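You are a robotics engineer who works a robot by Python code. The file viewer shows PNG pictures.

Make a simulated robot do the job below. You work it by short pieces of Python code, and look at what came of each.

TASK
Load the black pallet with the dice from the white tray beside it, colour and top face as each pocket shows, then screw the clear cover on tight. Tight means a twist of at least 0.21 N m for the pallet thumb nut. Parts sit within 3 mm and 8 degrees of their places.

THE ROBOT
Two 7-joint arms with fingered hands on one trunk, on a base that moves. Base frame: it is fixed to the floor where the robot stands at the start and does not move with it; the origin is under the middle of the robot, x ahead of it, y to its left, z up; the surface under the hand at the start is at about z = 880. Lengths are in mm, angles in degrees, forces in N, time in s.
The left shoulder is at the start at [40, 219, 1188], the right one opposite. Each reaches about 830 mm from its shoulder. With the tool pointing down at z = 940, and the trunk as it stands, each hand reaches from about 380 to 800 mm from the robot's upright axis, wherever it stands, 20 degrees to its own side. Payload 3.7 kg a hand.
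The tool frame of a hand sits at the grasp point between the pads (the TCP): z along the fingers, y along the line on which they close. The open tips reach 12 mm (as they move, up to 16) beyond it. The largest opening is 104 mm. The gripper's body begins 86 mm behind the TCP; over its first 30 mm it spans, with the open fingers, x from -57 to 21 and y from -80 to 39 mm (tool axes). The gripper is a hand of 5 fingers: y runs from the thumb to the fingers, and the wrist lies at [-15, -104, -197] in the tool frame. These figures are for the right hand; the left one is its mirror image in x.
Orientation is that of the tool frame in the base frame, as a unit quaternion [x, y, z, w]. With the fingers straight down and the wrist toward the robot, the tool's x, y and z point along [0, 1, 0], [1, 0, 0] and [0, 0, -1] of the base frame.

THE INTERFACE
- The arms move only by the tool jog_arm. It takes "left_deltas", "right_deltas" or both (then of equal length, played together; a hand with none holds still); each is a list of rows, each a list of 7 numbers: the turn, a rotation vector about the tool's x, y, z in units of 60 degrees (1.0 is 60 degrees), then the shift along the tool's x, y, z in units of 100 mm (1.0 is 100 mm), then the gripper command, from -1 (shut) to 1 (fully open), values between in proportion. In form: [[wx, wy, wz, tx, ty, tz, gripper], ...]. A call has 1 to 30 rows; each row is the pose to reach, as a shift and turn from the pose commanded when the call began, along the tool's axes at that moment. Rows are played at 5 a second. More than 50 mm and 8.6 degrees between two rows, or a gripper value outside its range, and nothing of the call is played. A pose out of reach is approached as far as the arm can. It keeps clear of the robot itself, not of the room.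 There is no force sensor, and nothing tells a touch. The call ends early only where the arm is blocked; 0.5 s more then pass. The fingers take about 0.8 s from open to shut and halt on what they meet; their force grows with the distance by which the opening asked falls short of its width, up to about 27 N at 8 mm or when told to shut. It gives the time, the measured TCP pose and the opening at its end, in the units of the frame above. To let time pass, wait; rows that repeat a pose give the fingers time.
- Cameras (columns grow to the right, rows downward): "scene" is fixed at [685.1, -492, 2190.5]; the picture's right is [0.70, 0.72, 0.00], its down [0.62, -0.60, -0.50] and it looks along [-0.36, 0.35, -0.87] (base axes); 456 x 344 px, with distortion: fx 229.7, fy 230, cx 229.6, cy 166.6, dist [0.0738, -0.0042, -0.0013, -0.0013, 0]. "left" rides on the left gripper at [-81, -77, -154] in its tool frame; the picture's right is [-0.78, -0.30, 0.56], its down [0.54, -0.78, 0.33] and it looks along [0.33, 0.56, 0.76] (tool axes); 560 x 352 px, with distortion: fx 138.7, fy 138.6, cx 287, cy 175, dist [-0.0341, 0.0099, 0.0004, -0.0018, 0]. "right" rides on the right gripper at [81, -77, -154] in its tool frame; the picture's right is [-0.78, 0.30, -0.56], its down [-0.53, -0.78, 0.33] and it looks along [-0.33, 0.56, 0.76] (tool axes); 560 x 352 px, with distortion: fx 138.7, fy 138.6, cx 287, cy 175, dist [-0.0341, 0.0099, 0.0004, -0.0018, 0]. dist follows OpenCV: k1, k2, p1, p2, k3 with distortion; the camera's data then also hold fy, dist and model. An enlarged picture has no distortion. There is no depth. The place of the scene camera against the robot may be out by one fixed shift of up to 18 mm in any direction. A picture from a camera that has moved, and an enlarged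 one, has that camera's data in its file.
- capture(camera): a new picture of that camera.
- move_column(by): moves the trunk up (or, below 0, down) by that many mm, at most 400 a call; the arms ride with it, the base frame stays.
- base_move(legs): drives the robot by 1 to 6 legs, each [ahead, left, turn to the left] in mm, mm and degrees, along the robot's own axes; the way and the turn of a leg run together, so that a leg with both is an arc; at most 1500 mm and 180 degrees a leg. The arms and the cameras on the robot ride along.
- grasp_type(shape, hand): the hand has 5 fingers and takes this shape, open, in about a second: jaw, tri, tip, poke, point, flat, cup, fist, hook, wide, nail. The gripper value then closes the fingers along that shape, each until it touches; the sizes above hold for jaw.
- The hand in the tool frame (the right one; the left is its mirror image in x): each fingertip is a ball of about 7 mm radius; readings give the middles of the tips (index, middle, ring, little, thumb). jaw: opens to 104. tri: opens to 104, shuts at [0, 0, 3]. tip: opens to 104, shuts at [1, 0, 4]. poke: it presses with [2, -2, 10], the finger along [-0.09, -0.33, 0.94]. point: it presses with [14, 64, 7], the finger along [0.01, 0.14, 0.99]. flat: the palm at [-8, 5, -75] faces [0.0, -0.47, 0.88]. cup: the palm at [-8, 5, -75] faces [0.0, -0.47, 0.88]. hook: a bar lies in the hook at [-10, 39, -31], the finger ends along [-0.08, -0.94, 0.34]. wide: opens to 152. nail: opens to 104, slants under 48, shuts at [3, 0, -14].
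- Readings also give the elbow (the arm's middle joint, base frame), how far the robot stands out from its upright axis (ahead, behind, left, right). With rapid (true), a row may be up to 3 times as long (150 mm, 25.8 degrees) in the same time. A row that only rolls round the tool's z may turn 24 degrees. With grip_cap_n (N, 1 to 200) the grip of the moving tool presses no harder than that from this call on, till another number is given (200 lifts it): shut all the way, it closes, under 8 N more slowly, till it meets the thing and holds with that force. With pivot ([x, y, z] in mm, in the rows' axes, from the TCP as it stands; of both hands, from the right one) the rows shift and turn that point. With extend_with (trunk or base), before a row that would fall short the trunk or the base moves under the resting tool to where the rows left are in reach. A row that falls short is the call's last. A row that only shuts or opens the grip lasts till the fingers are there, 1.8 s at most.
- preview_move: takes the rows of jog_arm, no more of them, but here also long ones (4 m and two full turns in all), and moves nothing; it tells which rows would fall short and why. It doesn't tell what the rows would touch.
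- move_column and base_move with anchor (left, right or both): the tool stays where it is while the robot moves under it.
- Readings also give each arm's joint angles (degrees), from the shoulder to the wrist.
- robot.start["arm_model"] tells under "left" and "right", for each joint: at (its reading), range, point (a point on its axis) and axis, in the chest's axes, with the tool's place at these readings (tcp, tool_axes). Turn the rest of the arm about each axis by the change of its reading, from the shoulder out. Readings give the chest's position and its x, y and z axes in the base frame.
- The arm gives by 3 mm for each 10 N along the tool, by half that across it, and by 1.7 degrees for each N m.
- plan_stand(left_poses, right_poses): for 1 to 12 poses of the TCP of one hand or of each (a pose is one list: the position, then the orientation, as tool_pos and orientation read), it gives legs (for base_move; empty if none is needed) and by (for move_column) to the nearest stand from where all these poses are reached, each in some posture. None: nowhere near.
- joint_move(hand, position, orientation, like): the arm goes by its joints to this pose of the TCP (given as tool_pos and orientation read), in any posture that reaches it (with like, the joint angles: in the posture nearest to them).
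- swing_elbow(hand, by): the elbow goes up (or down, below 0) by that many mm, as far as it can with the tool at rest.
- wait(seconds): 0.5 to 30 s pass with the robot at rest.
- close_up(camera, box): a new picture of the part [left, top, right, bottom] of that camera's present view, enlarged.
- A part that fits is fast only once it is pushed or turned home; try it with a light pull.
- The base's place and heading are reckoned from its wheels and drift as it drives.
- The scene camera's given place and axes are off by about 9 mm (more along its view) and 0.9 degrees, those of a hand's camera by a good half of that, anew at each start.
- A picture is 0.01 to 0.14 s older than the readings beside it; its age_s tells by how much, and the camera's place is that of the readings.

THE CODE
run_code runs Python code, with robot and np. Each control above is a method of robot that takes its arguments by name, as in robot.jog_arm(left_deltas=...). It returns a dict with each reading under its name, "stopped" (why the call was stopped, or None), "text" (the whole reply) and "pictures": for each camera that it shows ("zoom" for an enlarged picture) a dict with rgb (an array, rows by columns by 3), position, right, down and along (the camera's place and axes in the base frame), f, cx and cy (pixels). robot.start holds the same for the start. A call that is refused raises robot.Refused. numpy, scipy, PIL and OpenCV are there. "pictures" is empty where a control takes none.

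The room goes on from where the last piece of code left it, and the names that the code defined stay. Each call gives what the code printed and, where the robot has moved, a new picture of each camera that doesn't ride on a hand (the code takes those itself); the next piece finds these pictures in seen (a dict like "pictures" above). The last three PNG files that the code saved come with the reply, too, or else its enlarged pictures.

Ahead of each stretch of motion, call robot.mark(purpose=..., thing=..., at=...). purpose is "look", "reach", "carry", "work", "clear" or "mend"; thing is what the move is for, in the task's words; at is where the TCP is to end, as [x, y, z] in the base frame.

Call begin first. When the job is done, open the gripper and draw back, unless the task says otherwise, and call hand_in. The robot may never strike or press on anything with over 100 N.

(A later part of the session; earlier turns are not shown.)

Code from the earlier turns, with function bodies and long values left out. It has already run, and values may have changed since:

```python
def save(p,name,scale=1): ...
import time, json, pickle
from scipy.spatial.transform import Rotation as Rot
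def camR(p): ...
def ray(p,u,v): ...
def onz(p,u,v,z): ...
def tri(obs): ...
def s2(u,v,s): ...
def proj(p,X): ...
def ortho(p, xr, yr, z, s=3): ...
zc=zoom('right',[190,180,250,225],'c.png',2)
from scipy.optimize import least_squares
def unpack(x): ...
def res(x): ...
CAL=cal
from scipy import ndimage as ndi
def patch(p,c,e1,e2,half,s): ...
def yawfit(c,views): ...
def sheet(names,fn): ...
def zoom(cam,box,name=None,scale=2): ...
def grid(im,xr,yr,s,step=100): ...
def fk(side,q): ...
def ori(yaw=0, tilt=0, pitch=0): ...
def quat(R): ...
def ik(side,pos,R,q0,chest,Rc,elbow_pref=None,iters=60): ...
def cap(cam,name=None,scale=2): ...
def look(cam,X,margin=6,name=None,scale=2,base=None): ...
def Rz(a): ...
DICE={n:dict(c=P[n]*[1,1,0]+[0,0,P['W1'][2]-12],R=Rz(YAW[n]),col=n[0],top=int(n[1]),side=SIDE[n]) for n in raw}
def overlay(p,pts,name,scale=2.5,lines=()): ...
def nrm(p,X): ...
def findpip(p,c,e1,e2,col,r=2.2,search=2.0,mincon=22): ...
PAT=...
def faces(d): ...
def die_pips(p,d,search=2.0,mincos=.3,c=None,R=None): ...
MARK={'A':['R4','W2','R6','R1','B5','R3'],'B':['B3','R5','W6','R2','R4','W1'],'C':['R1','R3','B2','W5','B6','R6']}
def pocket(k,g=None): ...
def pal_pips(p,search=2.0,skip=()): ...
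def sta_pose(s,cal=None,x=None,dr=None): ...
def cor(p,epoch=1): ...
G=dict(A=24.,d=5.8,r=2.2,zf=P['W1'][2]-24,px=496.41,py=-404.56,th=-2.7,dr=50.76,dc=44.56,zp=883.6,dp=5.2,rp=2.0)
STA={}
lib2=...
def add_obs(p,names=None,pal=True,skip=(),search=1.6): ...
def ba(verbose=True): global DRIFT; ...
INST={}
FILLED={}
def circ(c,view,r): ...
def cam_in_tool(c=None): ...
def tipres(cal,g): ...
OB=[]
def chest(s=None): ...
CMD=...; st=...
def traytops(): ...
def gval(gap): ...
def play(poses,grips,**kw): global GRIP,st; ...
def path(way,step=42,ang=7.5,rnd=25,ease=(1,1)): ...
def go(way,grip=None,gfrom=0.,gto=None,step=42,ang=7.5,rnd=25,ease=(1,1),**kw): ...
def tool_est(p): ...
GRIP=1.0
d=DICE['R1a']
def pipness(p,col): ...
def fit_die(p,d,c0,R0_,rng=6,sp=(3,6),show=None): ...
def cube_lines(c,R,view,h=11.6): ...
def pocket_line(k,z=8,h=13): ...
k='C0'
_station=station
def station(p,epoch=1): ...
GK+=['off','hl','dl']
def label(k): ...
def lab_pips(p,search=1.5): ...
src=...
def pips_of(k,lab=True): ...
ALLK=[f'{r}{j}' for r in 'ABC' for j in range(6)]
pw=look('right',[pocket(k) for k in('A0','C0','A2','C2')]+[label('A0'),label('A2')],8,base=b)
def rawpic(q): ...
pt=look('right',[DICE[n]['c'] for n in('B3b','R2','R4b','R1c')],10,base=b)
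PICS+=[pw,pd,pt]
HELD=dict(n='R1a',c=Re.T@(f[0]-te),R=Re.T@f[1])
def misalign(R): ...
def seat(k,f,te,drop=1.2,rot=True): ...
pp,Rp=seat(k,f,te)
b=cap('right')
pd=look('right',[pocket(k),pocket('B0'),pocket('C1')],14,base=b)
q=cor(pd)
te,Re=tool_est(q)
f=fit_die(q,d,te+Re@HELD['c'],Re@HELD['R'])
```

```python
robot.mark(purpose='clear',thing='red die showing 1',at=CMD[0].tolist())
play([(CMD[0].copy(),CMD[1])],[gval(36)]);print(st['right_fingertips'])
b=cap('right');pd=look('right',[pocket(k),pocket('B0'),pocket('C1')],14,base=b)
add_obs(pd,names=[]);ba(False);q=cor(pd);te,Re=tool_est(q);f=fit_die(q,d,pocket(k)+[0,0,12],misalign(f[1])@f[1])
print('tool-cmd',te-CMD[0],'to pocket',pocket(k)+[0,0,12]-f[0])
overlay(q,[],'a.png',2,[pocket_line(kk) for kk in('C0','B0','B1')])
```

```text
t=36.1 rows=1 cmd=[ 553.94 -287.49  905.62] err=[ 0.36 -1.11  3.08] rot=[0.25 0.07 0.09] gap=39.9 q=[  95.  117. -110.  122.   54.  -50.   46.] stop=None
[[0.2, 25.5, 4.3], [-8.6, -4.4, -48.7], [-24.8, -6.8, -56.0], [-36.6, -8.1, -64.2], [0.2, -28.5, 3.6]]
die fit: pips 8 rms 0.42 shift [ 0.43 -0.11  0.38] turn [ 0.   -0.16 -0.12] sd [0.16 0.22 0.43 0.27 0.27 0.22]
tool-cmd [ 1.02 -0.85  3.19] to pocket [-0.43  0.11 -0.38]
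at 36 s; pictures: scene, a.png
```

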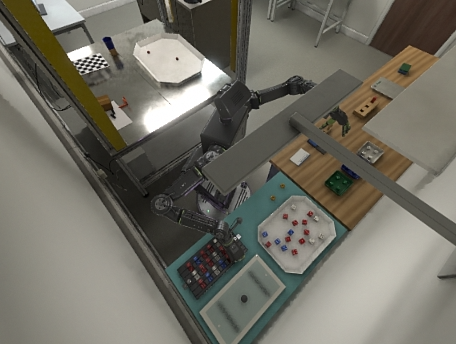

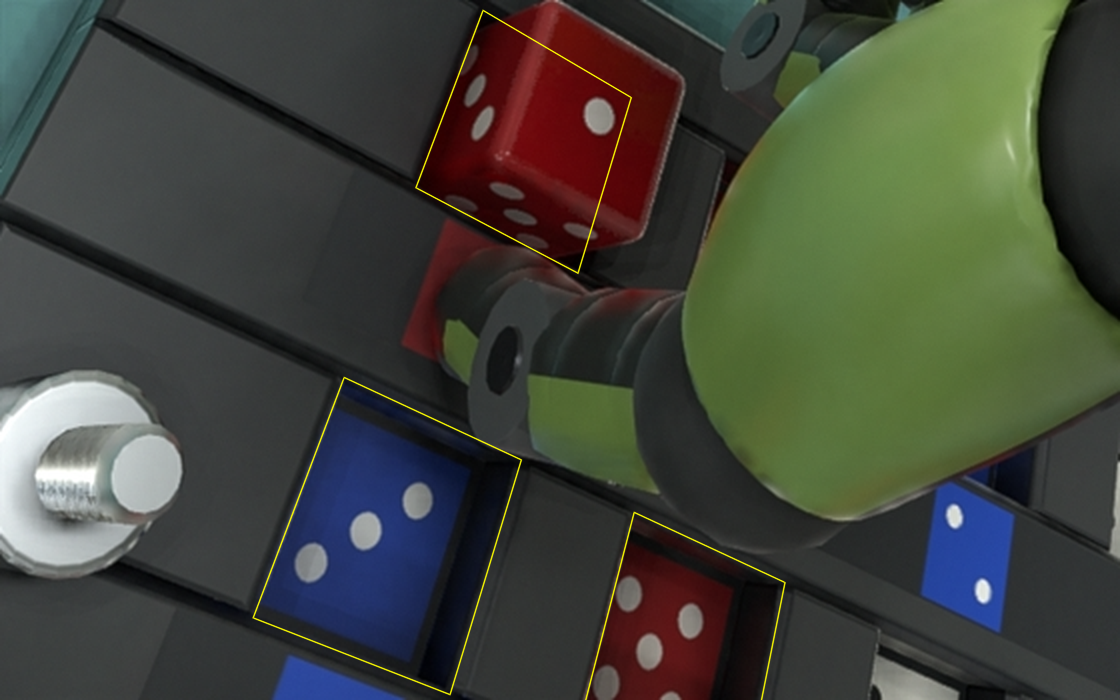

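```python
lib5=r'''
def dyaw(n,near):
    y=np.degrees(np.arctan2(DICE[n]['R'][1,0],DICE[n]['R'][0,0]));return y+90*np.round((near-y)/90)
def handballs(gap):
    h=gap/2+7.3
    ch=[[(0,h-.5,3.5,7.8),(0,h+9,-12,9.5),(3,h+16,-35,10.5),(8,32,-72,13)],[(0,-h-1,3.5,8),(2,-h-10,-12,10.5),(3,-h-15,-38,13),(2,-35,-62,22),(-5,-45,-100,30)],
        [(-9,-3,-46,8),(-9,8,-24,9.5),(-10,32,-23,10.5),(-10,33,-70,12)],[(-25,-7,-55,8),(-26,3,-31,9.5),(-27,28,-29,10.5),(-28,28,-72,12)],[(-37,-8,-60,8),(-39,1,-40,9),(-43,21,-42,10),(-45,20,-75,13),(-30,-30,-110,30)],
        [(84,-82,-160,22),(30,-75,-150,12)]]
    B=[]
    for c in ch:
        c=np.array(c,float)
        for i in range(len(c)-1): B+=[c[i]+u*(c[i+1]-c[i]) for u in np.linspace(0,1,6)]
    return np.array(B)
def clearance(p,R,gap,skip=()):
    B=handballs(gap);X=p+B[:,:3]@R.T;out=[]
    for n,d in DICE.items():
        if n in skip or d.get('where','tray')=='hand': continue
        L=np.abs((X-d['c'])@d['R'])-11;dd=np.linalg.norm(np.maximum(L,0),axis=1)-1-B[:,3];out.append((round(float(dd.min()),1),n))
    return sorted(out)[:2],round(float((X[:,2]-B[:,3])[6:18].min()),1),round(float((X[:,2]-B[:,3])[42:].min()),1)
def reachq(p,R):
    q,e,pts=ik('right',p,R,st['right_joint angles'],*chest());return np.round(q),round(e,1),np.round(pts[3])
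def placed(n,k,f):
    d=DICE[n];R=misalign(f[1])@f[1];vals={}
    for kk,s,val in faces(d):
        v=np.round(Rz(G['th']).T@R[:,kk]*s).astype(int);vals[tuple(v)]=val
    d.update(top=vals[(0,0,1)],side=(vals[(1,0,0)],vals[(0,1,0)]),R=Rz(G['th']),c=np.r_[f[0][:2],G['zp']+12],where='pocket',inst=n+'@'+k)
    FILLED[k]=n
    print(n,'in',k,'shows',d['col'],d['top'],'wanted',MARK[k[0]][int(k[1])])
def near_tray(c,m=5):
    L=[d['c'] for d in DICE.values() if d.get('where','tray')=='tray'];L.sort(key=lambda x:np.linalg.norm(x-c));return np.array(L[:m])
def reach(n,R,off,name,gap=34,zc=955,app=40):
    """off: the die's centre in the tool frame"""
    d=DICE[n];gp=d['c']-R@off
    print('clear',clearance(gp,R,gap,[n]),reachq(gp,R))
    robot.mark(purpose='reach',thing=name,at=gp.tolist())
    g0=GRIP
    go([(np.r_[CMD[0][:2],zc],CMD[1]),(np.r_[gp[:2],zc],R),(gp,R)],grip=gval(gap),gfrom=.7,gto=1.6)
    return check_grasp(n,R,off)
def check_grasp(n,R,off):
    d=DICE[n];b=cap('right');pd=look('right',[d['c']],24,base=b)
    te,Re=tool_est(pd);q=cor(pd)
    f=fit_die(q,d,d['c'],d['R'],rng=3)
    e=Re.T@(f[0]-te)-off
    print('tool-cmd',te-CMD[0],'die off aim (tool axes)',e,'turn',np.degrees(Rot.from_matrix(Re@R.T).as_rotvec()))
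    overlay(q,[],'a.png',1.5,cube_lines(*f,q['position']))
    return e
def pinch(n,e=None,force=10,lim=1.5):
    global HELD
    d=DICE[n];p=CMD[0].copy()
    if e is not None and max(abs(e[0]),abs(e[2]))>lim:
        p=p+CMD[1]@e;play([(p,CMD[1]),(p,CMD[1])],[GRIP,-1],grip_cap_n=force)
    else: play([(p,CMD[1])],[-1],grip_cap_n=force)
    pd=look('right',[d['c']],24);te,Re=tool_est(pd);q=cor(pd);f=fit_die(q,d,d['c'],d['R'],rng=4)
    HELD=dict(n=n,c=Re.T@(f[0]-te),R=Re.T@f[1]);d['where']='hand'
    print('held at',HELD['c'],st['right_fingertips'][0],st['right_fingertips'][4])
    assert 16<st['right_finger_gap']<26
def measure(k,img='b.png'):
    global HELD
    d=DICE[HELD['n']];b=cap('right');te,Re=tool_est(b)
    pd=look('right',[te+Re@HELD['c'],pocket(k),label(k)],20,base=b)
    c=pocket(k);pw=look('right',[c+Rz(G['th'])@v for v in([15,70,0],[-85,70,0],[-85,-50,0],[15,-30,0])],4,base=b)
    nms=[m for m in FILLED.values()]
    n=add_obs(pd,names=nms,skip=[k]),add_obs(pw,names=nms,skip=[k]);ba(False)
    q=cor(pd);te,Re=tool_est(q);f=fit_die(q,d,te+Re@HELD['c'],Re@HELD['R'],rng=3)
    HELD=dict(n=HELD['n'],c=Re.T@(f[0]-te),R=Re.T@f[1]);e=pocket(k)+[0,0,12]-f[0]
    print('marks',n,'sta',q['sta']['x'],'tool-cmd',te-CMD[0],'held',HELD['c'],'\n  to pocket',e,'turn',np.degrees(Rot.from_matrix(misalign(f[1])).as_rotvec()))
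    overlay(q,[],img,1.5,[pocket_line(k)]+cube_lines(*f,q['position'])[:1])
    return f,te,e
def carry(k,Rp,name,zc=960,hov=16):
    Rp=misalign(Rp@HELD['R'])@Rp
    tgt=pocket(k)+[0,0,12]-Rp@HELD['c']
    print('clear',clearance(tgt+[0,0,1.5],Rp,30),reachq(tgt,Rp))
    robot.mark(purpose='carry',thing=name,at=tgt.tolist())
    go([(np.r_[CMD[0][:2],zc],CMD[1]),(np.r_[tgt[:2],zc],Rp),(tgt+[0,0,hov],Rp)])
    return measure(k)
def lower(k,f,te,drop=1.5):
    pp,Rp=seat(k,f,te,drop);h=CMD[0][2]-pp[2]
    go([(pp+[0,0,h*.65],Rp),(pp,Rp)],step=9,rnd=2)
    return measure(k)
def release(k,name,gap=29):
    n=HELD['n'];d=DICE[n];Rh=CMD[1]@HELD['R']
    robot.mark(purpose='clear',thing=name,at=CMD[0].tolist())
    play([(CMD[0].copy(),CMD[1])],[gval(gap)]);print(st['right_fingertips'][0],st['right_fingertips'][4])
    pd=look('right',[pocket(k)+[0,0,12],label(k)],20)
    add_obs(pd,names=list(FILLED.values()),skip=[k]);ba(False);q=cor(pd)
    f=fit_die(q,d,pocket(k)+[0,0,12],misalign(Rh)@Rh,rng=3);e=pocket(k)+[0,0,12]-f[0];rv=np.degrees(Rot.from_matrix(misalign(f[1])).as_rotvec())
    print('seated off',e,'turn',rv)
    overlay(q,[],'c.png',1.5,[pocket_line(k)])
    assert np.abs(e).max()<2 and np.abs(rv).max()<5,'not seated'
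    placed(n,k,f)
'''
exec(lib5)
placed('R1a','C0',f)
OFF=np.array([0,-1.2,9.8])
for n,y in(('B3b',-17),('R4a',30),('W2a',98),('R3a',92),('R3a',2),('R3c',33),('W5',5),('R6',37),('W1',10),('R1c',-34),('R1c',56),('R4b',-36),('R4b',54),('B5',69),('B5',-21),('B6',-8),('R2',-3)):
    R=ori(dyaw(n,y));gp=DICE[n]['c']-R@OFF;print(n,y,clearance(gp,R,34,[n]),reachq(gp,R))
e=reach('B3b',ori(dyaw('B3b',-17)),OFF,'blue die showing 3')
```

```text
R1a in C0 shows R 1 wanted R1
B3b -17 ([(1.2, 'R2'), (25.3, 'B6')], 907.0, 917.0) (array([ 62.,  79., -78., 126.,  39., -82.,  95.]), np.float64(0.0), array([ 381., -361., 1153.]))
R4a 30 ([(7.8, 'R3b'), (20.8, 'R3c')], 907.0, 917.0) (array([ 70.,  46., -76.,  89.,  53., -59.,  42.]), np.float64(0.0), array([ 478., -217., 1113.]))
W2a 98 ([(21.8, 'R3a'), (26.7, 'R4a')], 907.0, 917.0) (array([ 77.,  14., -53.,  17.,  90., -78., -79.]), np.float64(0.0), array([ 492.,  -38., 1128.]))
R3a 92 ([(9.9, 'R4a'), (18.8, 'W2a')], 907.0, 917.0) (array([ 69.,  29., -61.,  55.,  93., -69., -52.]), np.float64(0.0), array([ 491., -128., 1093.]))
R3a 2 ([(-7.4, 'W2a'), (25.7, 'R4a')], 907.0, 917.0) (array([ 76.,  31., -84.,  82.,  42., -78.,  78.]), np.float64(0.0), array([ 499., -129., 1121.]))
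R3c 33 ([(14.5, 'W2b'), (21.6, 'W5')], 907.0, 917.0) (array([ 70.,  49., -74.,  80.,  61., -54.,  26.]), np.float64(0.0), array([ 475., -228., 1115.]))
W5 5 ([(29.4, 'R3c'), (30.8, 'W2b')], 907.0, 917.0) (array([ 75.,  29., -76.,  55.,  48., -62.,  51.]), np.float64(0.0), array([ 498., -123., 1118.]))
R6 37 ([(15.8, 'R3b'), (38.7, 'W1')], 907.0, 917.0) (array([ 65.,  63., -76., 114.,  51., -59.,  46.]), np.float64(0.0), array([ 437., -298., 1123.]))
W1 10 ([(34.8, 'R6'), (34.9, 'R3b')], 907.0, 917.0) (array([ 74.,  43., -87., 109.,  40., -82.,  84.]), np.float64(0.0), array([ 487., -197., 1122.]))
R1c -34 ([(2.3, 'B3a'), (14.4, 'B5')], 907.0, 917.0) (array([ 78.,  54., -89.,  96.,  46., -90., 104.]), np.float64(0.0), array([ 470., -251., 1144.]))
R1c 56 ([(5.9, 'B6'), (8.7, 'B3a')], 907.0, 917.0) (array([ 62.,  67., -68.,  87.,  90., -50., -17.]), np.float64(0.0), array([ 423., -316., 1128.]))
R4b -36 ([(15.7, 'R1c'), (27.4, 'B5')], 907.0, 917.0) (array([ 76.,  51., -84.,  80.,  45., -84.,  93.]), np.float64(0.0), array([ 476., -236., 1137.]))
R4b 54 ([(7.8, 'B5'), (27.8, 'R1b')], 907.0, 917.0) (array([ 62.,  59., -61.,  67.,  94., -56., -31.]), np.float64(0.0), array([ 446., -281., 1113.]))
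B5 69 ([(13.6, 'R1c'), (14.4, 'R4b')], 907.0, 917.0) (array([ 57.,  66., -58.,  74., 103., -60., -47.]), np.float64(0.0), array([ 421., -315., 1117.]))
B5 -21 ([(-2.6, 'B6'), (18.1, 'R1c')], 907.0, 917.0) (array([ 70.,  64., -80.,  98.,  43., -79.,  85.]), np.float64(0.0), array([ 437., -301., 1137.]))
B6 -8 ([(-5.1, 'B5'), (22.9, 'B3b')], 907.0, 917.0) (array([ 65.,  72., -77., 111.,  43., -72.,  78.]), np.float64(0.0), array([ 408., -336., 1143.]))
R2 -3 ([(4.3, 'B3b'), (27.7, 'B6')], 907.0, 917.0) (array([ 60.,  83., -75., 116.,  45., -63.,  73.]), np.float64(0.0), array([ 364., -374., 1164.]))
clear ([(1.2, 'R2'), (25.3, 'B6')], 907.0, 917.0) (array([ 62.,  79., -78., 126.,  39., -82.,  95.]), np.float64(0.0), array([ 381., -361., 1153.]))
t=38.2 rows=8 cmd=[ 592.75 -108.46  904.46] err=[-1.65  0.66 -0.66] rot=[-0.04  0.25 -0.12] gap=34.3 q=[  90.   79. -109.  127.   40.  -78.  100.] stop=None
die fit: pips 9 rms 0.66 shift [ 0.19  0.19 -0.14] turn [0.12 0.04 0.17] sd [0.1  0.19 0.31 0.22 0.2  0.15]
tool-cmd [ 0.16  0.59 -0.77] die off aim (tool axes) [-0.38  0.18 -0.62] turn [ 0.06  0.22 -0.08]
at 38 s; pictures: scene, a.png
```

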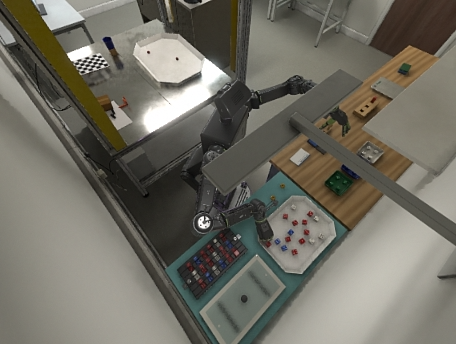

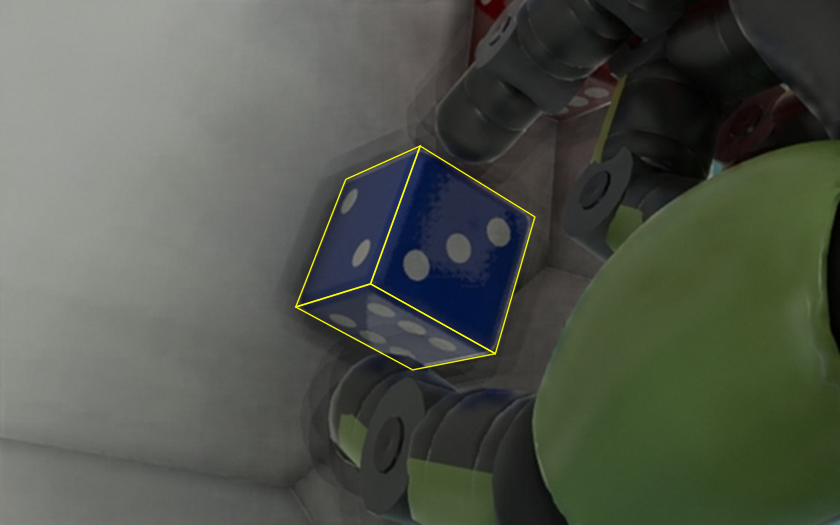

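```python
pinch('B3b',e)
f,te,e=carry('B0',ori(G['th']),'blue die showing 3')
```

```text
t=39.3 rows=1 cmd=[ 592.75 -108.46  904.46] err=[-0.75 -0.54 -0.76] rot=[ 0.02  0.16 -0.12] gap=18.5 q=[  90.   79. -109.  127.   40.  -78.  100.] stop=None
die fit: pips 6 rms 0.23 shift [ 0.37  0.18 -0.06] turn [-0.43 -1.3   0.75] sd [0.11 0.21 0.33 0.21 0.19 0.15]
held at [ 0.33 -1.55  8.8 ] [-0.7, 14.9, 4.0] [0.1, -19.3, 2.7]
clear ([(0.8, 'R1a'), (157.9, 'R2')], 911.1, 921.1) (array([ 52., 121., -88., 130.,  42., -32.,  70.]), np.float64(0.0), array([ 199., -415., 1281.]))
t=41.5 rows=8 cmd=[ 504.09 -287.92  923.92] err=[ 2.01 -1.98  0.28] rot=[-0.1  -0.13 -0.11] gap=15.6 q=[  98.  127. -109.  131.   56.  -55.   41.] stop=None
die fit: pips 6 rms 0.20 shift [-0.04  0.6   0.02] turn [0.42 1.72 1.89] sd [0.15 0.19 0.35 0.21 0.2  0.16]
marks (4, 3) sta [ 0.01  0.04 -0.03 -1.11 -0.57 -0.33] tool-cmd [ 2.85 -2.06 -0.85] held [ 0.93 -1.63  8.78] 
  to pocket [ -2.47   1.67 -15.  ] turn [-0.33 -1.6  -1.72]
at 42 s; pictures: scene, b.png
```

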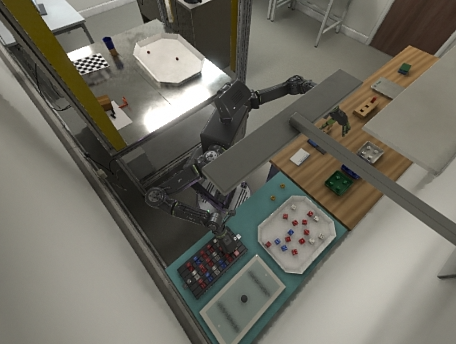

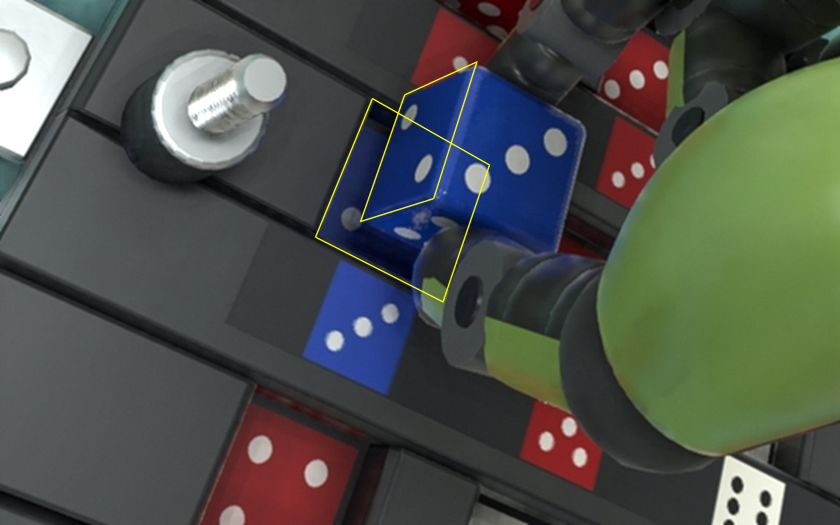

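```python
print(st['right_fingertips'])
bad=[s for s in STA.values()][-3:]
for s in bad: print(s['t'],s['x'],sum(o['s'] is s for o in OB))
def settle(cam='right',n=12):
    b=cap(cam)
    for i in range(n):
        time.sleep(.25);b2=cap(cam)
        dlt=np.abs(b2['position']-b['position']).max();b=b2
        if dlt<.06: break
    return b
b=settle();print(b['position'],b['age_s'],robot.preview_move(right_deltas=[[0,0,0,0,0,0,GRIP]])['text'])
c=pocket('B0');pw=look('right',[c+Rz(G['th'])@v for v in([15,70,0],[-85,70,0],[-85,-50,0],[15,-30,0])],4,base=b)
overlay(cor(pw),np.vstack([pips_of(k) for k in ALLK]),'a.png',2.)
```

```text
[[1.0, 14.1, 3.2], [-7.9, -3.4, -59.5], [-24.6, -4.6, -66.6], [-36.7, -5.9, -71.1], [0.1, -19.3, 2.7]]
[ 543.    -8.2 1058.4] [0. 0. 0. 0. 0. 0.] 0
[ 543.1   -8.9 1057.9] [0. 0. 0. 0. 0. 0.] 0
[ 439.3 -204.  1079.4] [ 0.01  0.04 -0.03 -1.11 -0.57 -0.33] 7
[ 439.3 -204.  1079.4] 0.071 every row is in reach
right fingertips at the last pose, as now bent (base frame): [[518.0, -288.0, 920.0], [502.0, -296.0, 983.0], [500.0, -313.0, 990.0], [498.0, -325.0, 995.0], [485.0, -287.0, 921.0]]
at 42 s; pictures: scene, a.png
```

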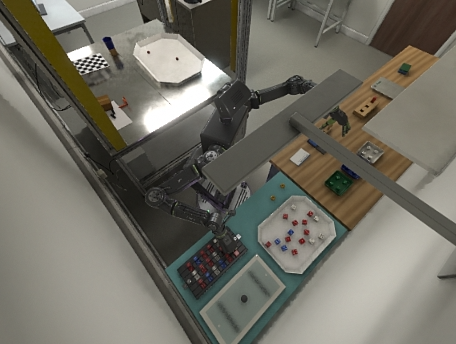

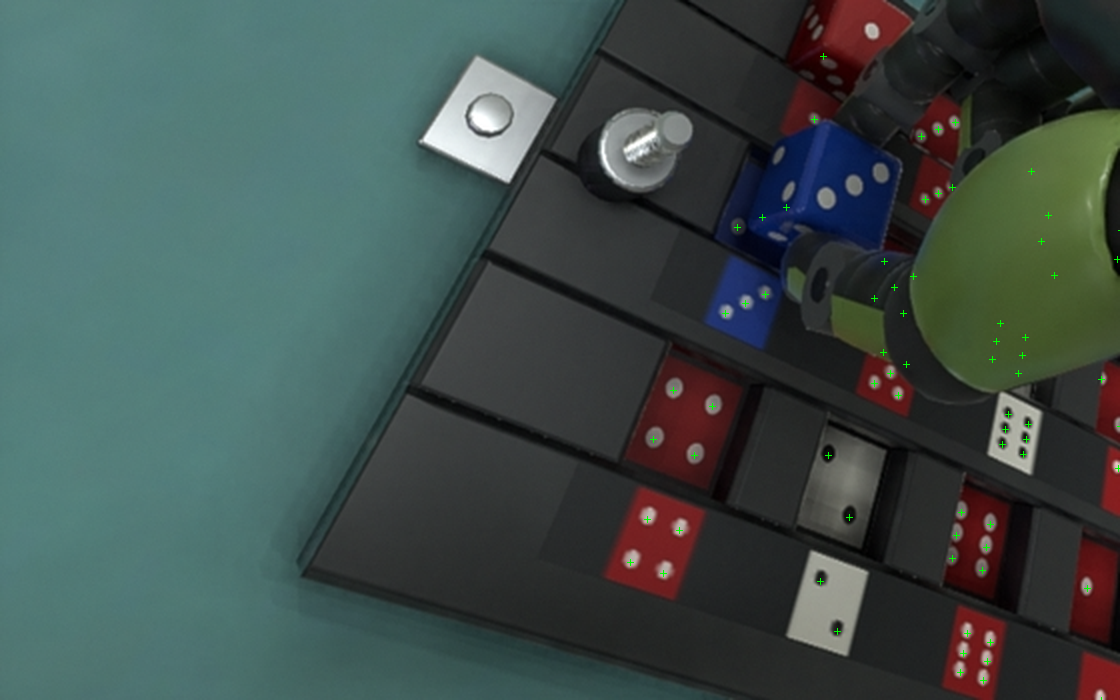

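```python
exec(src.replace("[.1,.1,.1,.4,.4,.4]","[.1,.1,.1,.6,.6,.6]"))
lib6=r'''
def ob_point(o):
    if o['inst'] is None:
        F=o['f'];L=F*[G['dr'],G['dc'],0]+(o['g']*G['dl']+[-G['off'],0,G['hl']] if F[2]>0 else o['g']*G['dp'])
        return np.array([G['px'],G['py'],G['zp']])+Rz(G['th'])@L
    v=INST[o['inst']];return np.array([v['x'][0],v['x'][1],(G['zp'] if v['where']=='pocket' else G['zf'])+G['A']/2])+Rz(v['x'][2])@(o['f']*G['A']/2+o['g']*G['d'])
def fit_station(s):
    ob=[o for o in OB if o['s'] is s]
    if len(ob)<2: return 0,0
    X=np.array([ob_point(o) for o in ob]);XY=np.array([o['xy'] for o in ob]);SG=np.array([o['sg'] for o in ob])
    def res(x):
        R,t=sta_pose(s,None,x);c=(X-t)@R
        return np.r_[((c[:,:2]/c[:,2:]-XY)/SG[:,None]).ravel(),x/[.1,.1,.1,.7,.7,.7]]
    r=least_squares(res,s['x'],loss='soft_l1',f_scale=1.5);s['x']=r.x
    return len(ob),round(float(np.sqrt(np.mean(r.fun[:-6]**2))),2)
def register(pics,names=(),skip=(),pal=True):
    s=station(pics[0]);OB[:]=[o for o in OB if o['s'] is not s]
    sc=np.zeros((15,15));g=np.linspace(-3.5,3.5,15)
    for p in pics:
        q=cor(p);H,W=p['rgb'].shape[:2]
        for col in 'RBW':
            X=[]
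            if pal:
                for k in ALLK:
                    if MARK[k[0]][int(k[1])][0]==col:
                        pp=pips_of(k);X+=pp[len(pp)//2:] if (k in FILLED or k in skip) else pp
            for n in names:
                d=DICE[n]
                if d['col']==col and d['top'] in(1,3,4,5):
                    X+=[d['c']+d['R']@[i*G['d'],j*G['d'],12] for i,j in PAT[1 if d['top']==3 else d['top']][0]]
            if not X: continue
            X=np.array(X);uv=proj(q,X);X=X[(uv[:,0]>5)&(uv[:,0]<W-5)&(uv[:,1]>5)&(uv[:,1]<H-5)]
            if not len(X): continue
            rp=1.8*q['f']/np.median(np.linalg.norm(X-q['position'],axis=1));im=pipness(p,col)
            kk=np.clip(ndi.gaussian_filter(im,rp*.45)-ndi.gaussian_filter(im,rp),-8,20)
            for i,x in enumerate(g):
                for j,y in enumerate(g): sc[i,j]+=ndi.map_coordinates(kk,proj(q,X-[x,y,0])[:,::-1].T,order=1).sum()
    sc-=1.0*(g[:,None]**2+g[None]**2)
    i,j=np.unravel_index(np.argmax(sc),sc.shape);s['x'][3:5]+=[g[i],g[j]]
    for srch in(1.9,1.2):
        OB[:]=[o for o in OB if o['s'] is not s]
        for p in pics: add_obs(p,names=list(names),skip=skip,pal=pal,search=srch)
        out=fit_station(s)
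    return out
def measure(k,img='b.png'):
    global HELD
    d=DICE[HELD['n']];b=settle();te,Re=tool_est(b)
    pd=look('right',[te+Re@HELD['c'],pocket(k),label(k)],20,base=b)
    uv=proj(cor(b),[label(j) for j in ALLK]+[pocket(j)+[0,0,10] for j in ALLK]);c=proj(cor(b),pocket(k))[0]
    Xs=np.array([label(j) for j in ALLK]+[pocket(j)+[0,0,10] for j in ALLK])[np.linalg.norm(uv-c,axis=1)<95]
    pw=look('right',Xs,8,base=b)
    n=register([pd,pw],list(FILLED.values()),[k])
    q=cor(pd);te,Re=tool_est(q);f=fit_die(q,d,te+Re@HELD['c'],Re@HELD['R'],rng=3)
    HELD=dict(n=HELD['n'],c=Re.T@(f[0]-te),R=Re.T@f[1]);e=pocket(k)+[0,0,12]-f[0]
    print('marks',n,'sta',q['sta']['x'],'tool-cmd',te-CMD[0],'held',HELD['c'],'\n  to pocket',e,'turn',np.degrees(Rot.from_matrix(misalign(f[1])).as_rotvec()))
    overlay(q,[],img,1.5,[pocket_line(k)]+cube_lines(*f,q['position'])[:1])
    assert n[0]>=6
    return f,te,e
def release(k,name,gap=29):
    n=HELD['n'];d=DICE[n];Rh=CMD[1]@HELD['R']
    robot.mark(purpose='clear',thing=name,at=CMD[0].tolist())
    play([(CMD[0].copy(),CMD[1])],[gval(gap)]);print(st['right_fingertips'][0],st['right_fingertips'][4])
    seated(k,n,Rh)
def seated(k,n,Rh):
    d=DICE[n];b=settle();pd=look('right',[pocket(k)+[0,0,12],label(k)],20,base=b);pw=look('right',[pocket(k)],70,base=b)
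    m=register([pd,pw],list(FILLED.values()),[k]);q=cor(pd)
    f=fit_die(q,d,pocket(k)+[0,0,12],misalign(Rh)@Rh,rng=3);e=pocket(k)+[0,0,12]-f[0];rv=np.degrees(Rot.from_matrix(misalign(f[1])).as_rotvec())
    print('marks',m,'seated off',e,'turn',rv)
    overlay(q,[],'c.png',1.5,[pocket_line(k)])
    assert np.abs(e).max()<2 and np.abs(rv).max()<5,'not seated'
    placed(n,k,f)
'''
exec(lib6)
f,te,e=measure('B0','a.png')
f,te,e=lower('B0',f,te)
```

```text
die fit: pips 6 rms 0.17 shift [-0.01  0.01  0.1 ] turn [-0.05 -0.02 -0.02] sd [0.15 0.18 0.34 0.21 0.19 0.15]
marks (62, 0.55) sta [ 0.11  0.14 -0.   -1.65 -0.01  0.75] tool-cmd [ 2.32 -1.51  0.23] held [ 0.94 -1.65  8.68] 
  to pocket [ -1.91   1.09 -16.18] turn [-0.39 -1.68 -1.73]
t=42.4 rows=2 cmd=[ 501.89 -286.82  909.29] err=[ 1.11 -2.08  0.71] rot=[-0.1   0.1   0.16] gap=16.5 q=[  99.  128. -113.  132.   49.  -53.   45.] stop=None
die fit: pips 7 rms 0.58 shift [ 0.36  0.06 -0.13] turn [ 0.55 -0.94 -3.64] sd [0.14 0.18 0.32 0.2  0.19 0.15]
marks (43, 0.58) sta [-0.01  0.06 -0.11  0.7  -1.08  0.79] tool-cmd [ 1.96 -1.83  0.71] held [ 1.03 -1.29  8.81] 
  to pocket [ 0.02  0.29 -1.85] turn [-0.38  0.78  3.38]
at 42 s; pictures: scene, a.png, b.png
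```

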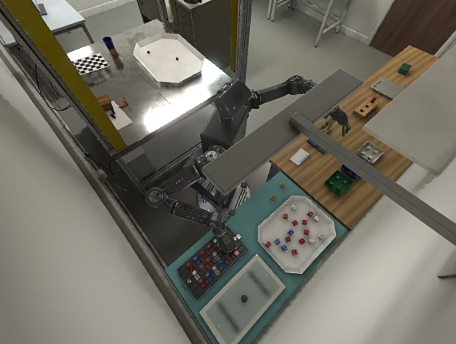

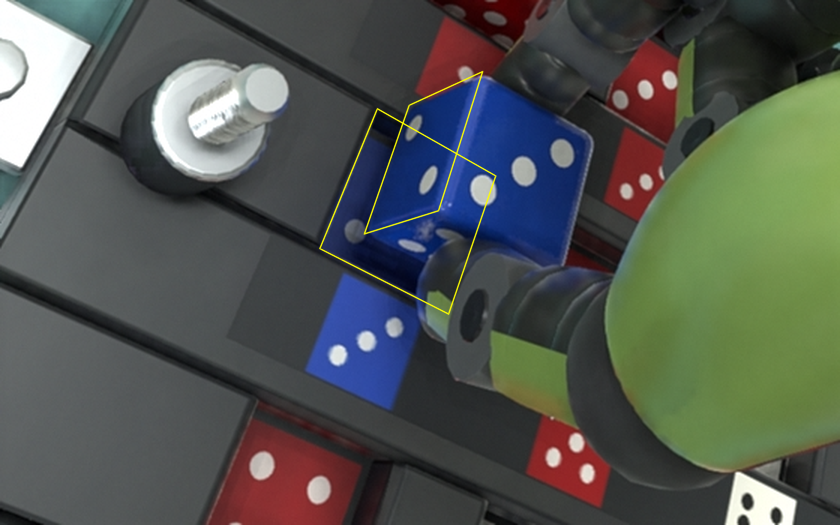

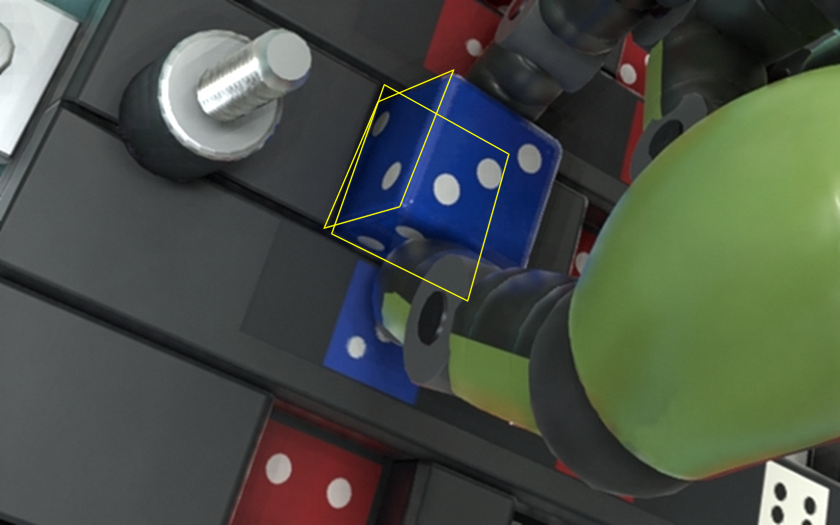

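```python
print(st['right_fingertips'])
release('B0','blue die showing 3')
ba()
e=reach('R4a',ori(dyaw('R4a',30)),OFF,'red die showing 4')
```

```text
[[0.2, 14.6, 3.7], [-7.9, -3.4, -59.5], [-24.6, -4.6, -66.6], [-36.7, -5.9, -71.1], [0.9, -19.6, 3.0]]
t=44.5 rows=1 cmd=[ 501.89 -286.82  909.29] err=[ 1.41 -1.88  1.11] rot=[-0.1   0.1   0.16] gap=29.9 q=[  99.  128. -113.  132.   49.  -53.   45.] stop=None
[0.4, 22.2, 4.7] [-0.1, -23.2, 3.4]
die fit: pips 7 rms 0.32 shift [ 0.55 -0.05  0.01] turn [ 0.03  0.1  -0.01] sd [0.2  0.28 0.42 0.37 0.34 0.16]
marks (31, 2.21) seated off [-0.55  0.05 -0.01] turn [-0.03 -0.1   0.01]
B3b in B0 shows B 3 wanted B3
n 1219 rms 0.41 right [-0.19  0.34  0.24  0.64 -3.46 -2.22] sd [0.06 0.05 0.07 0.53 0.57 1.01] drift [0.6  0.19 0.28]
{'A': (23.98, 0.04), 'd': (5.78, 0.01), 'zf': (882.48, 1.08), 'px': (497.87, 0.58), 'py': (-396.8, 0.65), 'th': (-2.51, 0.08), 'dr': (49.98, 0.06), 'dc': (43.95, 0.05), 'zp': (886.97, 1.08), 'dp': (5.25, 0.01), 'off': (23.11, 0.03), 'hl': (9.12, 0.03), 'dl': (3.83, 0.01)}
clear ([(7.8, 'R3b'), (20.8, 'R3c')], 906.8, 916.8) (array([ 70.,  46., -77.,  88.,  53., -59.,  43.]), np.float64(0.0), array([ 478., -217., 1116.]))
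t=48.3 rows=14 cmd=[700.98 106.31 904.28] err=[-0.08 -1.31  0.82] rot=[ 0.06  0.1  -0.  ] gap=32.5 q=[  91.   47. -107.   90.   60.  -47.   54.] stop=None
die fit: pips 9 rms 0.53 shift [ 0.61 -0.09  0.59] turn [0.22 0.26 0.12] sd [0.17 0.07 0.26 0.21 0.23 0.15]
tool-cmd [ 0.43 -1.17  1.06] die off aim (tool axes) [0.81 0.71 0.48] turn [0.12 0.16 0.15]
at 48 s; pictures: scene, c.png, a.png
```

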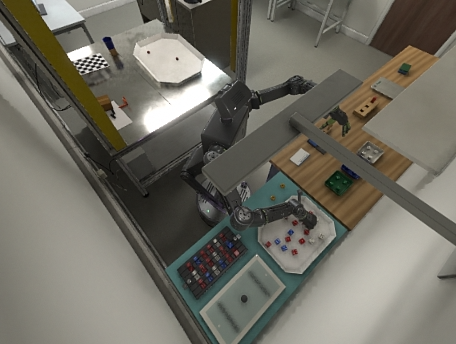

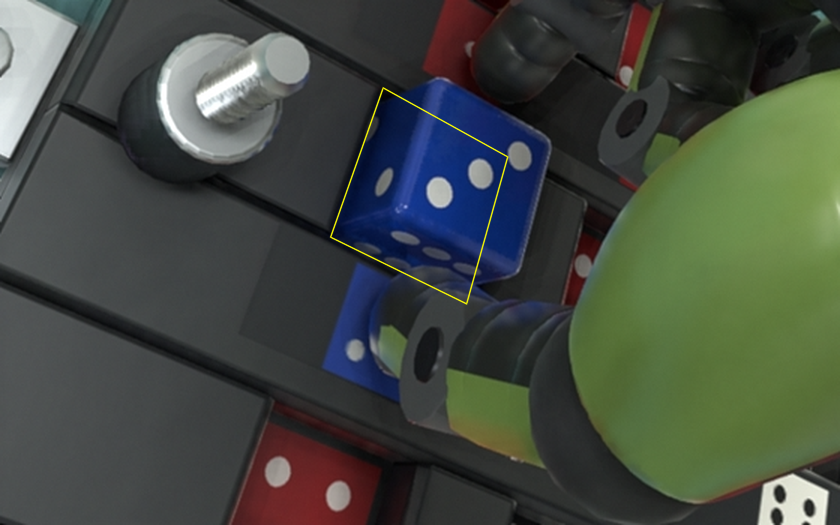

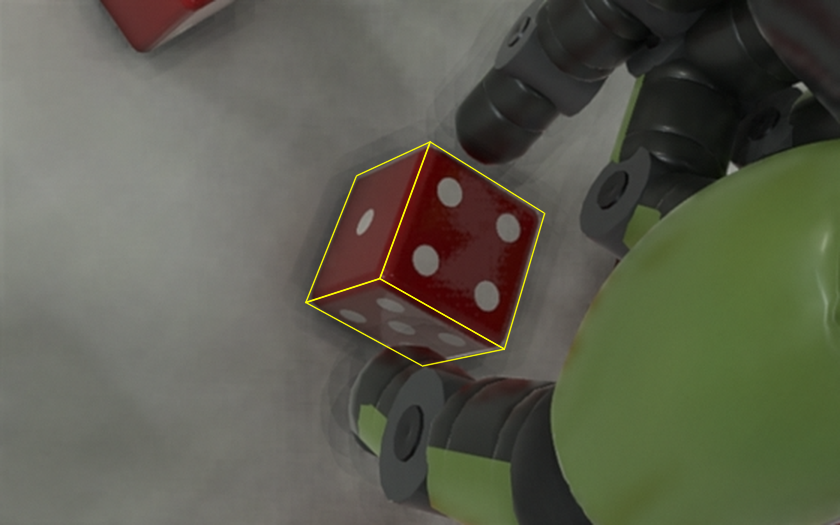

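```python
print(reachq(np.r_[pocket('A0')[:2],955],ori(-2.5)))
pinch('R4a',e,force=8)
f,te,e=carry('A0',ori(G['th']),'red die showing 4',zc=957)
print(st['right_fingertips'])
f,te,e=lower('A0',f,te)
print(st['right_fingertips'])
```

```text
(array([ 62., 137., -90., 140.,  55., -34.,  54.]), np.float64(0.0), array([ 110., -399., 1289.]))
t=49.6 rows=1 cmd=[700.98 106.31 904.28] err=[-0.18 -1.41  0.62] rot=[ 0.06  0.1  -0.  ] gap=21.1 q=[  91.   47. -107.   90.   60.  -47.   54.] stop=None
die fit: pips 6 rms 0.74 shift [1.06 0.98 1.22] turn [-0.13  0.76  1.65] sd [0.22 0.08 0.31 0.24 0.24 0.17]
held at [1.69 0.49 9.33] [0.6, 17.1, 4.2] [0.2, -17.0, 2.6]
clear ([(3.8, 'B3b'), (47.7, 'R1a')], 912.6, 922.7) (array([ 53., 130., -97., 139.,  24., -29.,  83.]), np.float64(0.0), array([ 156., -405., 1300.]))
t=53.1 rows=15 cmd=[ 452.03 -286.47  924.3 ] err=[-1.73 -1.23  1.5 ] rot=[ 0.11 -0.03  0.29] gap=20.3 q=[  98.  140. -109.  140.   54.  -54.   37.] stop=None
die fit: pips 7 rms 0.44 shift [ 0.29 -0.59  0.12] turn [-0.8  -0.14 -1.14] sd [0.14 0.16 0.27 0.23 0.23 0.16]
marks (52, 0.92) sta [ 0.01  0.03 -0.02  0.14 -0.78 -0.24] tool-cmd [-0.96 -1.9   2.28] held [1.13 0.81 9.21] 
  to pocket [  0.67   2.48 -18.4 ] turn [0.77 0.16 0.83]
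[[0.8, 17.5, 4.3], [-7.7, -2.3, -59.3], [-24.3, -3.7, -65.9], [-36.9, -6.0, -70.0], [0.2, -17.0, 2.6]]
t=54.9 rows=4 cmd=[ 452.72 -284.    907.4 ] err=[-1.12 -1.2   2.3 ] rot=[ 0.11  0.14 -0.13] gap=20.6 q=[  95.  138. -112.  139.   50.  -50.   40.] stop=None
die fit: pips 6 rms 0.69 shift [-0.6  -0.68  0.06] turn [-1.19  0.52  1.47] sd [0.18 0.21 0.33 0.3  0.3  0.17]
marks (25, 1.7) sta [-0.03 -0.07 -0.18  0.6  -1.03 -0.3 ] tool-cmd [ 0.26 -1.61  1.48] held [0.42 0.26 9.15] 
  to pocket [-0.61  0.4  -0.76] turn [ 2.01 -0.44 -1.07]
[[0.8, 17.5, 4.3], [-7.7, -2.3, -59.3], [-24.3, -3.7, -65.9], [-36.9, -6.0, -70.0], [-0.9, -16.9, 3.3]]
at 55 s; pictures: scene, b.png
```

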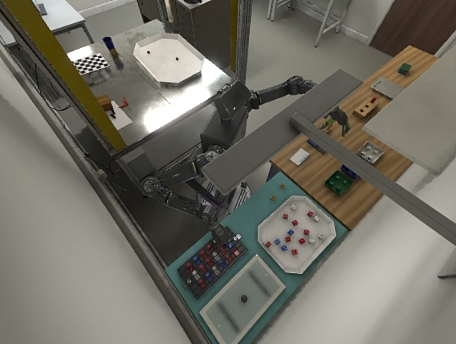

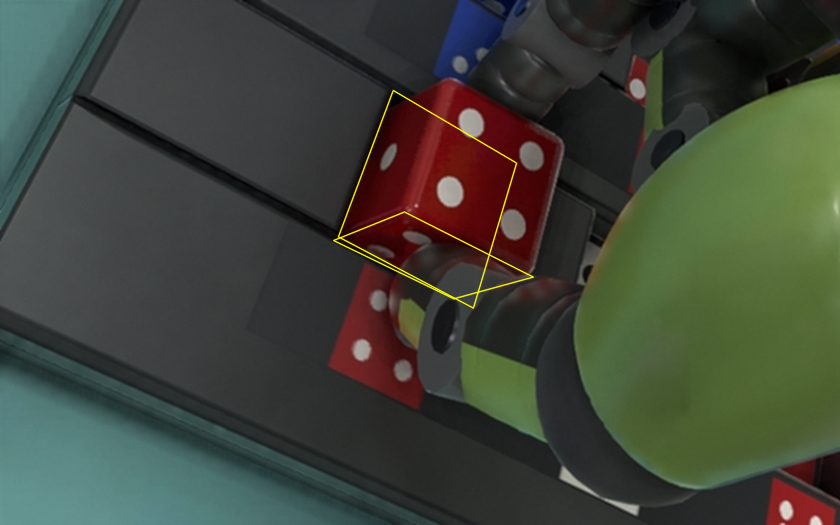

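```python
def placed(n,k,f):
    d=DICE[n];M=misalign(f[1]);R=M@f[1];vals={}
    for kk,s,val in faces(d):
        v=np.round(Rz(G['th']).T@R[:,kk]*s).astype(int);vals[tuple(v)]=val
    d.update(top=vals[(0,0,1)],side=(vals[(1,0,0)],vals[(0,1,0)]),R=Rz(G['th']-np.degrees(Rot.from_matrix(M).as_rotvec()[2])),c=np.r_[f[0][:2],G['zp']+12],where='pocket',inst=n+'@'+k)
    FILLED[k]=n
    print(n,'in',k,'shows',d['col'],d['top'],'wanted',MARK[k[0]][int(k[1])])
ba(False)
release('A0','red die showing 4');ba(False)
e=reach('R3a',ori(dyaw('R3a',92)),OFF,'red die showing 3')
```

```text
t=56.0 rows=1 cmd=[ 452.72 -284.    907.4 ] err=[ 0.98 -1.3   1.1 ] rot=[ 0.19  0.05 -0.13] gap=29.5 q=[  95.  138. -112.  139.   50.  -50.   40.] stop=None
[0.0, 19.6, 3.4] [-1.0, -21.0, 2.2]
die fit: pips 6 rms 0.27 shift [ 0.81 -0.42 -0.68] turn [-0.11  0.04 -0.12] sd [0.18 0.21 0.33 0.29 0.29 0.16]
marks (24, 1.08) seated off [-0.81  0.42  0.68] turn [ 0.11 -0.04  0.12]
R4a in A0 shows R 4 wanted R4
clear ([(18.8, 'W2a'), (54.4, 'R3b')], 906.8, 916.8) (array([ 69.,  29., -62.,  55.,  94., -69., -52.]), np.float64(0.0), array([ 492., -128., 1093.]))
t=60.5 rows=17 cmd=[692.98 169.67 904.28] err=[-0.48  0.03 -0.38] rot=[-0.11 -0.   -0.11] gap=34.4 q=[ 81.  33. -90.  58. 116. -57. -54.] stop=None
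die fit: pips 6 rms 0.37 shift [-0.3   0.31  0.55] turn [ 0.14 -0.04 -0.14] sd [0.19 0.16 0.4  0.49 0.49 0.44]
tool-cmd [-0.1  -0.79 -0.47] die off aim (tool axes) [ 0.15  1.11 -1.02] turn [ 0.   -0.01 -0.11]
at 60 s; pictures: scene, c.png, a.png
```

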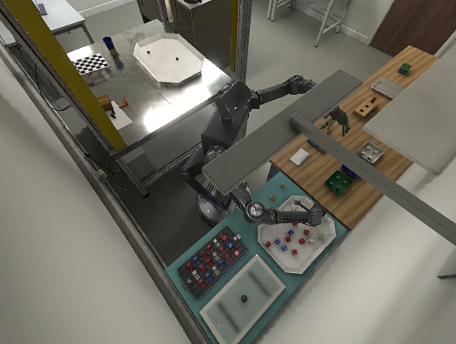

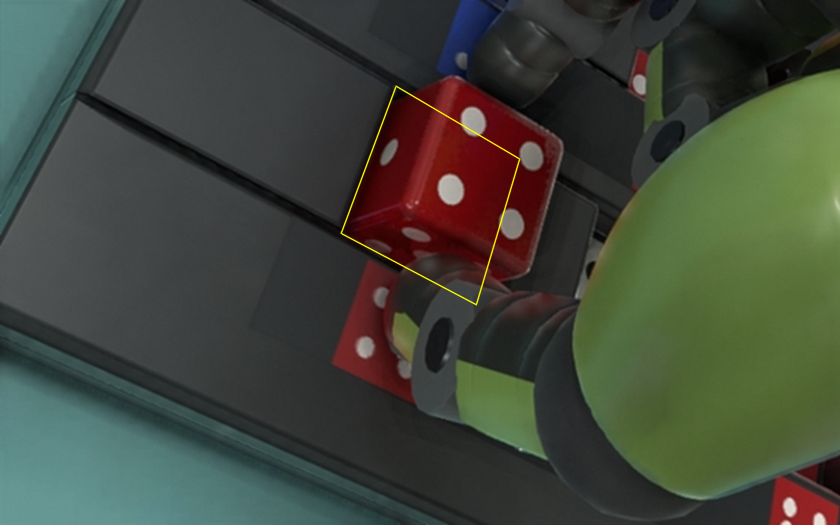

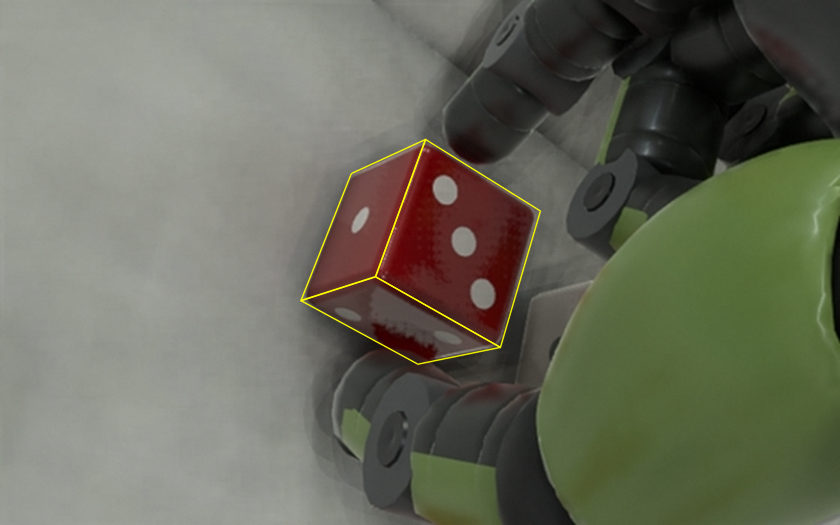

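```python
def tray_names(): return [n for n,d in DICE.items() if d.get('where','tray')=='tray']
def reg_tray(n,rad=110):
    b=settle();d=DICE[n];X=np.array([DICE[m]['c'] for m in tray_names()]);bb=cor(b)
    ok=(np.linalg.norm(proj(bb,X)-proj(bb,d['c']),axis=1)<rad)&((X-bb['position'])@bb['along']>20)
    pd=look('right',[d['c']],24,base=b);pw=look('right',X[ok],12,base=b)
    return register([pd,pw],tray_names(),pal=False)
print(reg_tray('R3a'));ba()
pinch('R3a',e,force=8)
f,te,e=carry('C1',ori(G['th']),'red die showing 3')
f,te,e=lower('C1',f,te)
```

```text
(32, 0.48)
n 1352 rms 0.42 right [-0.22  0.36  0.24  0.58 -3.52 -2.4 ] sd [0.05 0.04 0.05 0.51 0.44 0.82] drift [0.49 0.26 0.28]
{'A': (23.98, 0.03), 'd': (5.78, 0.01), 'zf': (882.63, 1.0), 'px': (497.58, 0.48), 'py': (-396.62, 0.49), 'th': (-2.52, 0.06), 'dr': (49.98, 0.05), 'dc': (43.96, 0.05), 'zp': (887.15, 0.99), 'dp': (5.25, 0.01), 'off': (23.1, 0.03), 'hl': (9.11, 0.03), 'dl': (3.82, 0.01)}
t=61.6 rows=1 cmd=[692.98 169.67 904.28] err=[-0.38  0.03 -0.38] rot=[-0.11 -0.   -0.11] gap=20.6 q=[ 81.  33. -90.  58. 116. -57. -54.] stop=None
die fit: pips 5 rms 0.65 shift [ 0.03  0.06 -0.  ] turn [-0.88  1.12  1.34] sd [0.22 0.18 0.44 0.57 0.63 0.56]
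held at [ 0.11 -0.09  8.88] [0.6, 16.0, 4.0] [0.6, -18.2, 2.6]
clear ([(21.0, 'B3b'), (25.2, 'R1a')], 912.5, 922.7) (array([ 55., 118., -88., 118.,  51., -28.,  58.]), np.float64(0.0), array([ 211., -416., 1266.]))
t=66.2 rows=17 cmd=[ 550.39 -332.86  924.03] err=[-1.19 -0.64 -0.03] rot=[0.21 0.11 0.16] gap=19.2 q=[  97.  122. -107.  119.   60.  -49.   35.] stop=None
die fit: pips 5 rms 0.99 shift [ 0.21 -0.58  0.56] turn [-3.06 -0.36 -1.55] sd [0.18 0.24 0.44 0.66 0.54 0.55]
marks (91, 1.61) sta [-0.    0.19 -0.08 -0.58 -0.65  0.13] tool-cmd [-0.6  -0.57 -0.7 ] held [-0.47  0.16  8.34] 
  to pocket [  0.44   1.14 -15.86] turn [2.94 0.09 1.42]
t=67.0 rows=2 cmd=[ 550.83 -332.15  909.69] err=[-0.73 -0.55 -0.09] rot=[-0.07  0.18  0.22] gap=19.2 q=[  96.  122. -110.  116.   63.  -44.   32.] stop=None
die fit: pips 4 rms 0.17 shift [ 0.02  0.19 -0.1 ] turn [0.92 0.05 0.46] sd [0.25 0.21 0.44 0.76 0.91 0.67]
marks (77, 1.69) sta [-0.15  0.2   0.03  0.9  -0.34 -0.22] tool-cmd [-0.55 -0.51 -0.3 ] held [-0.28  0.17  8.44] 
  to pocket [-0.07 -0.19 -1.8 ] turn [-0.5  -0.1  -0.54]
at 67 s; pictures: scene, b.png
```

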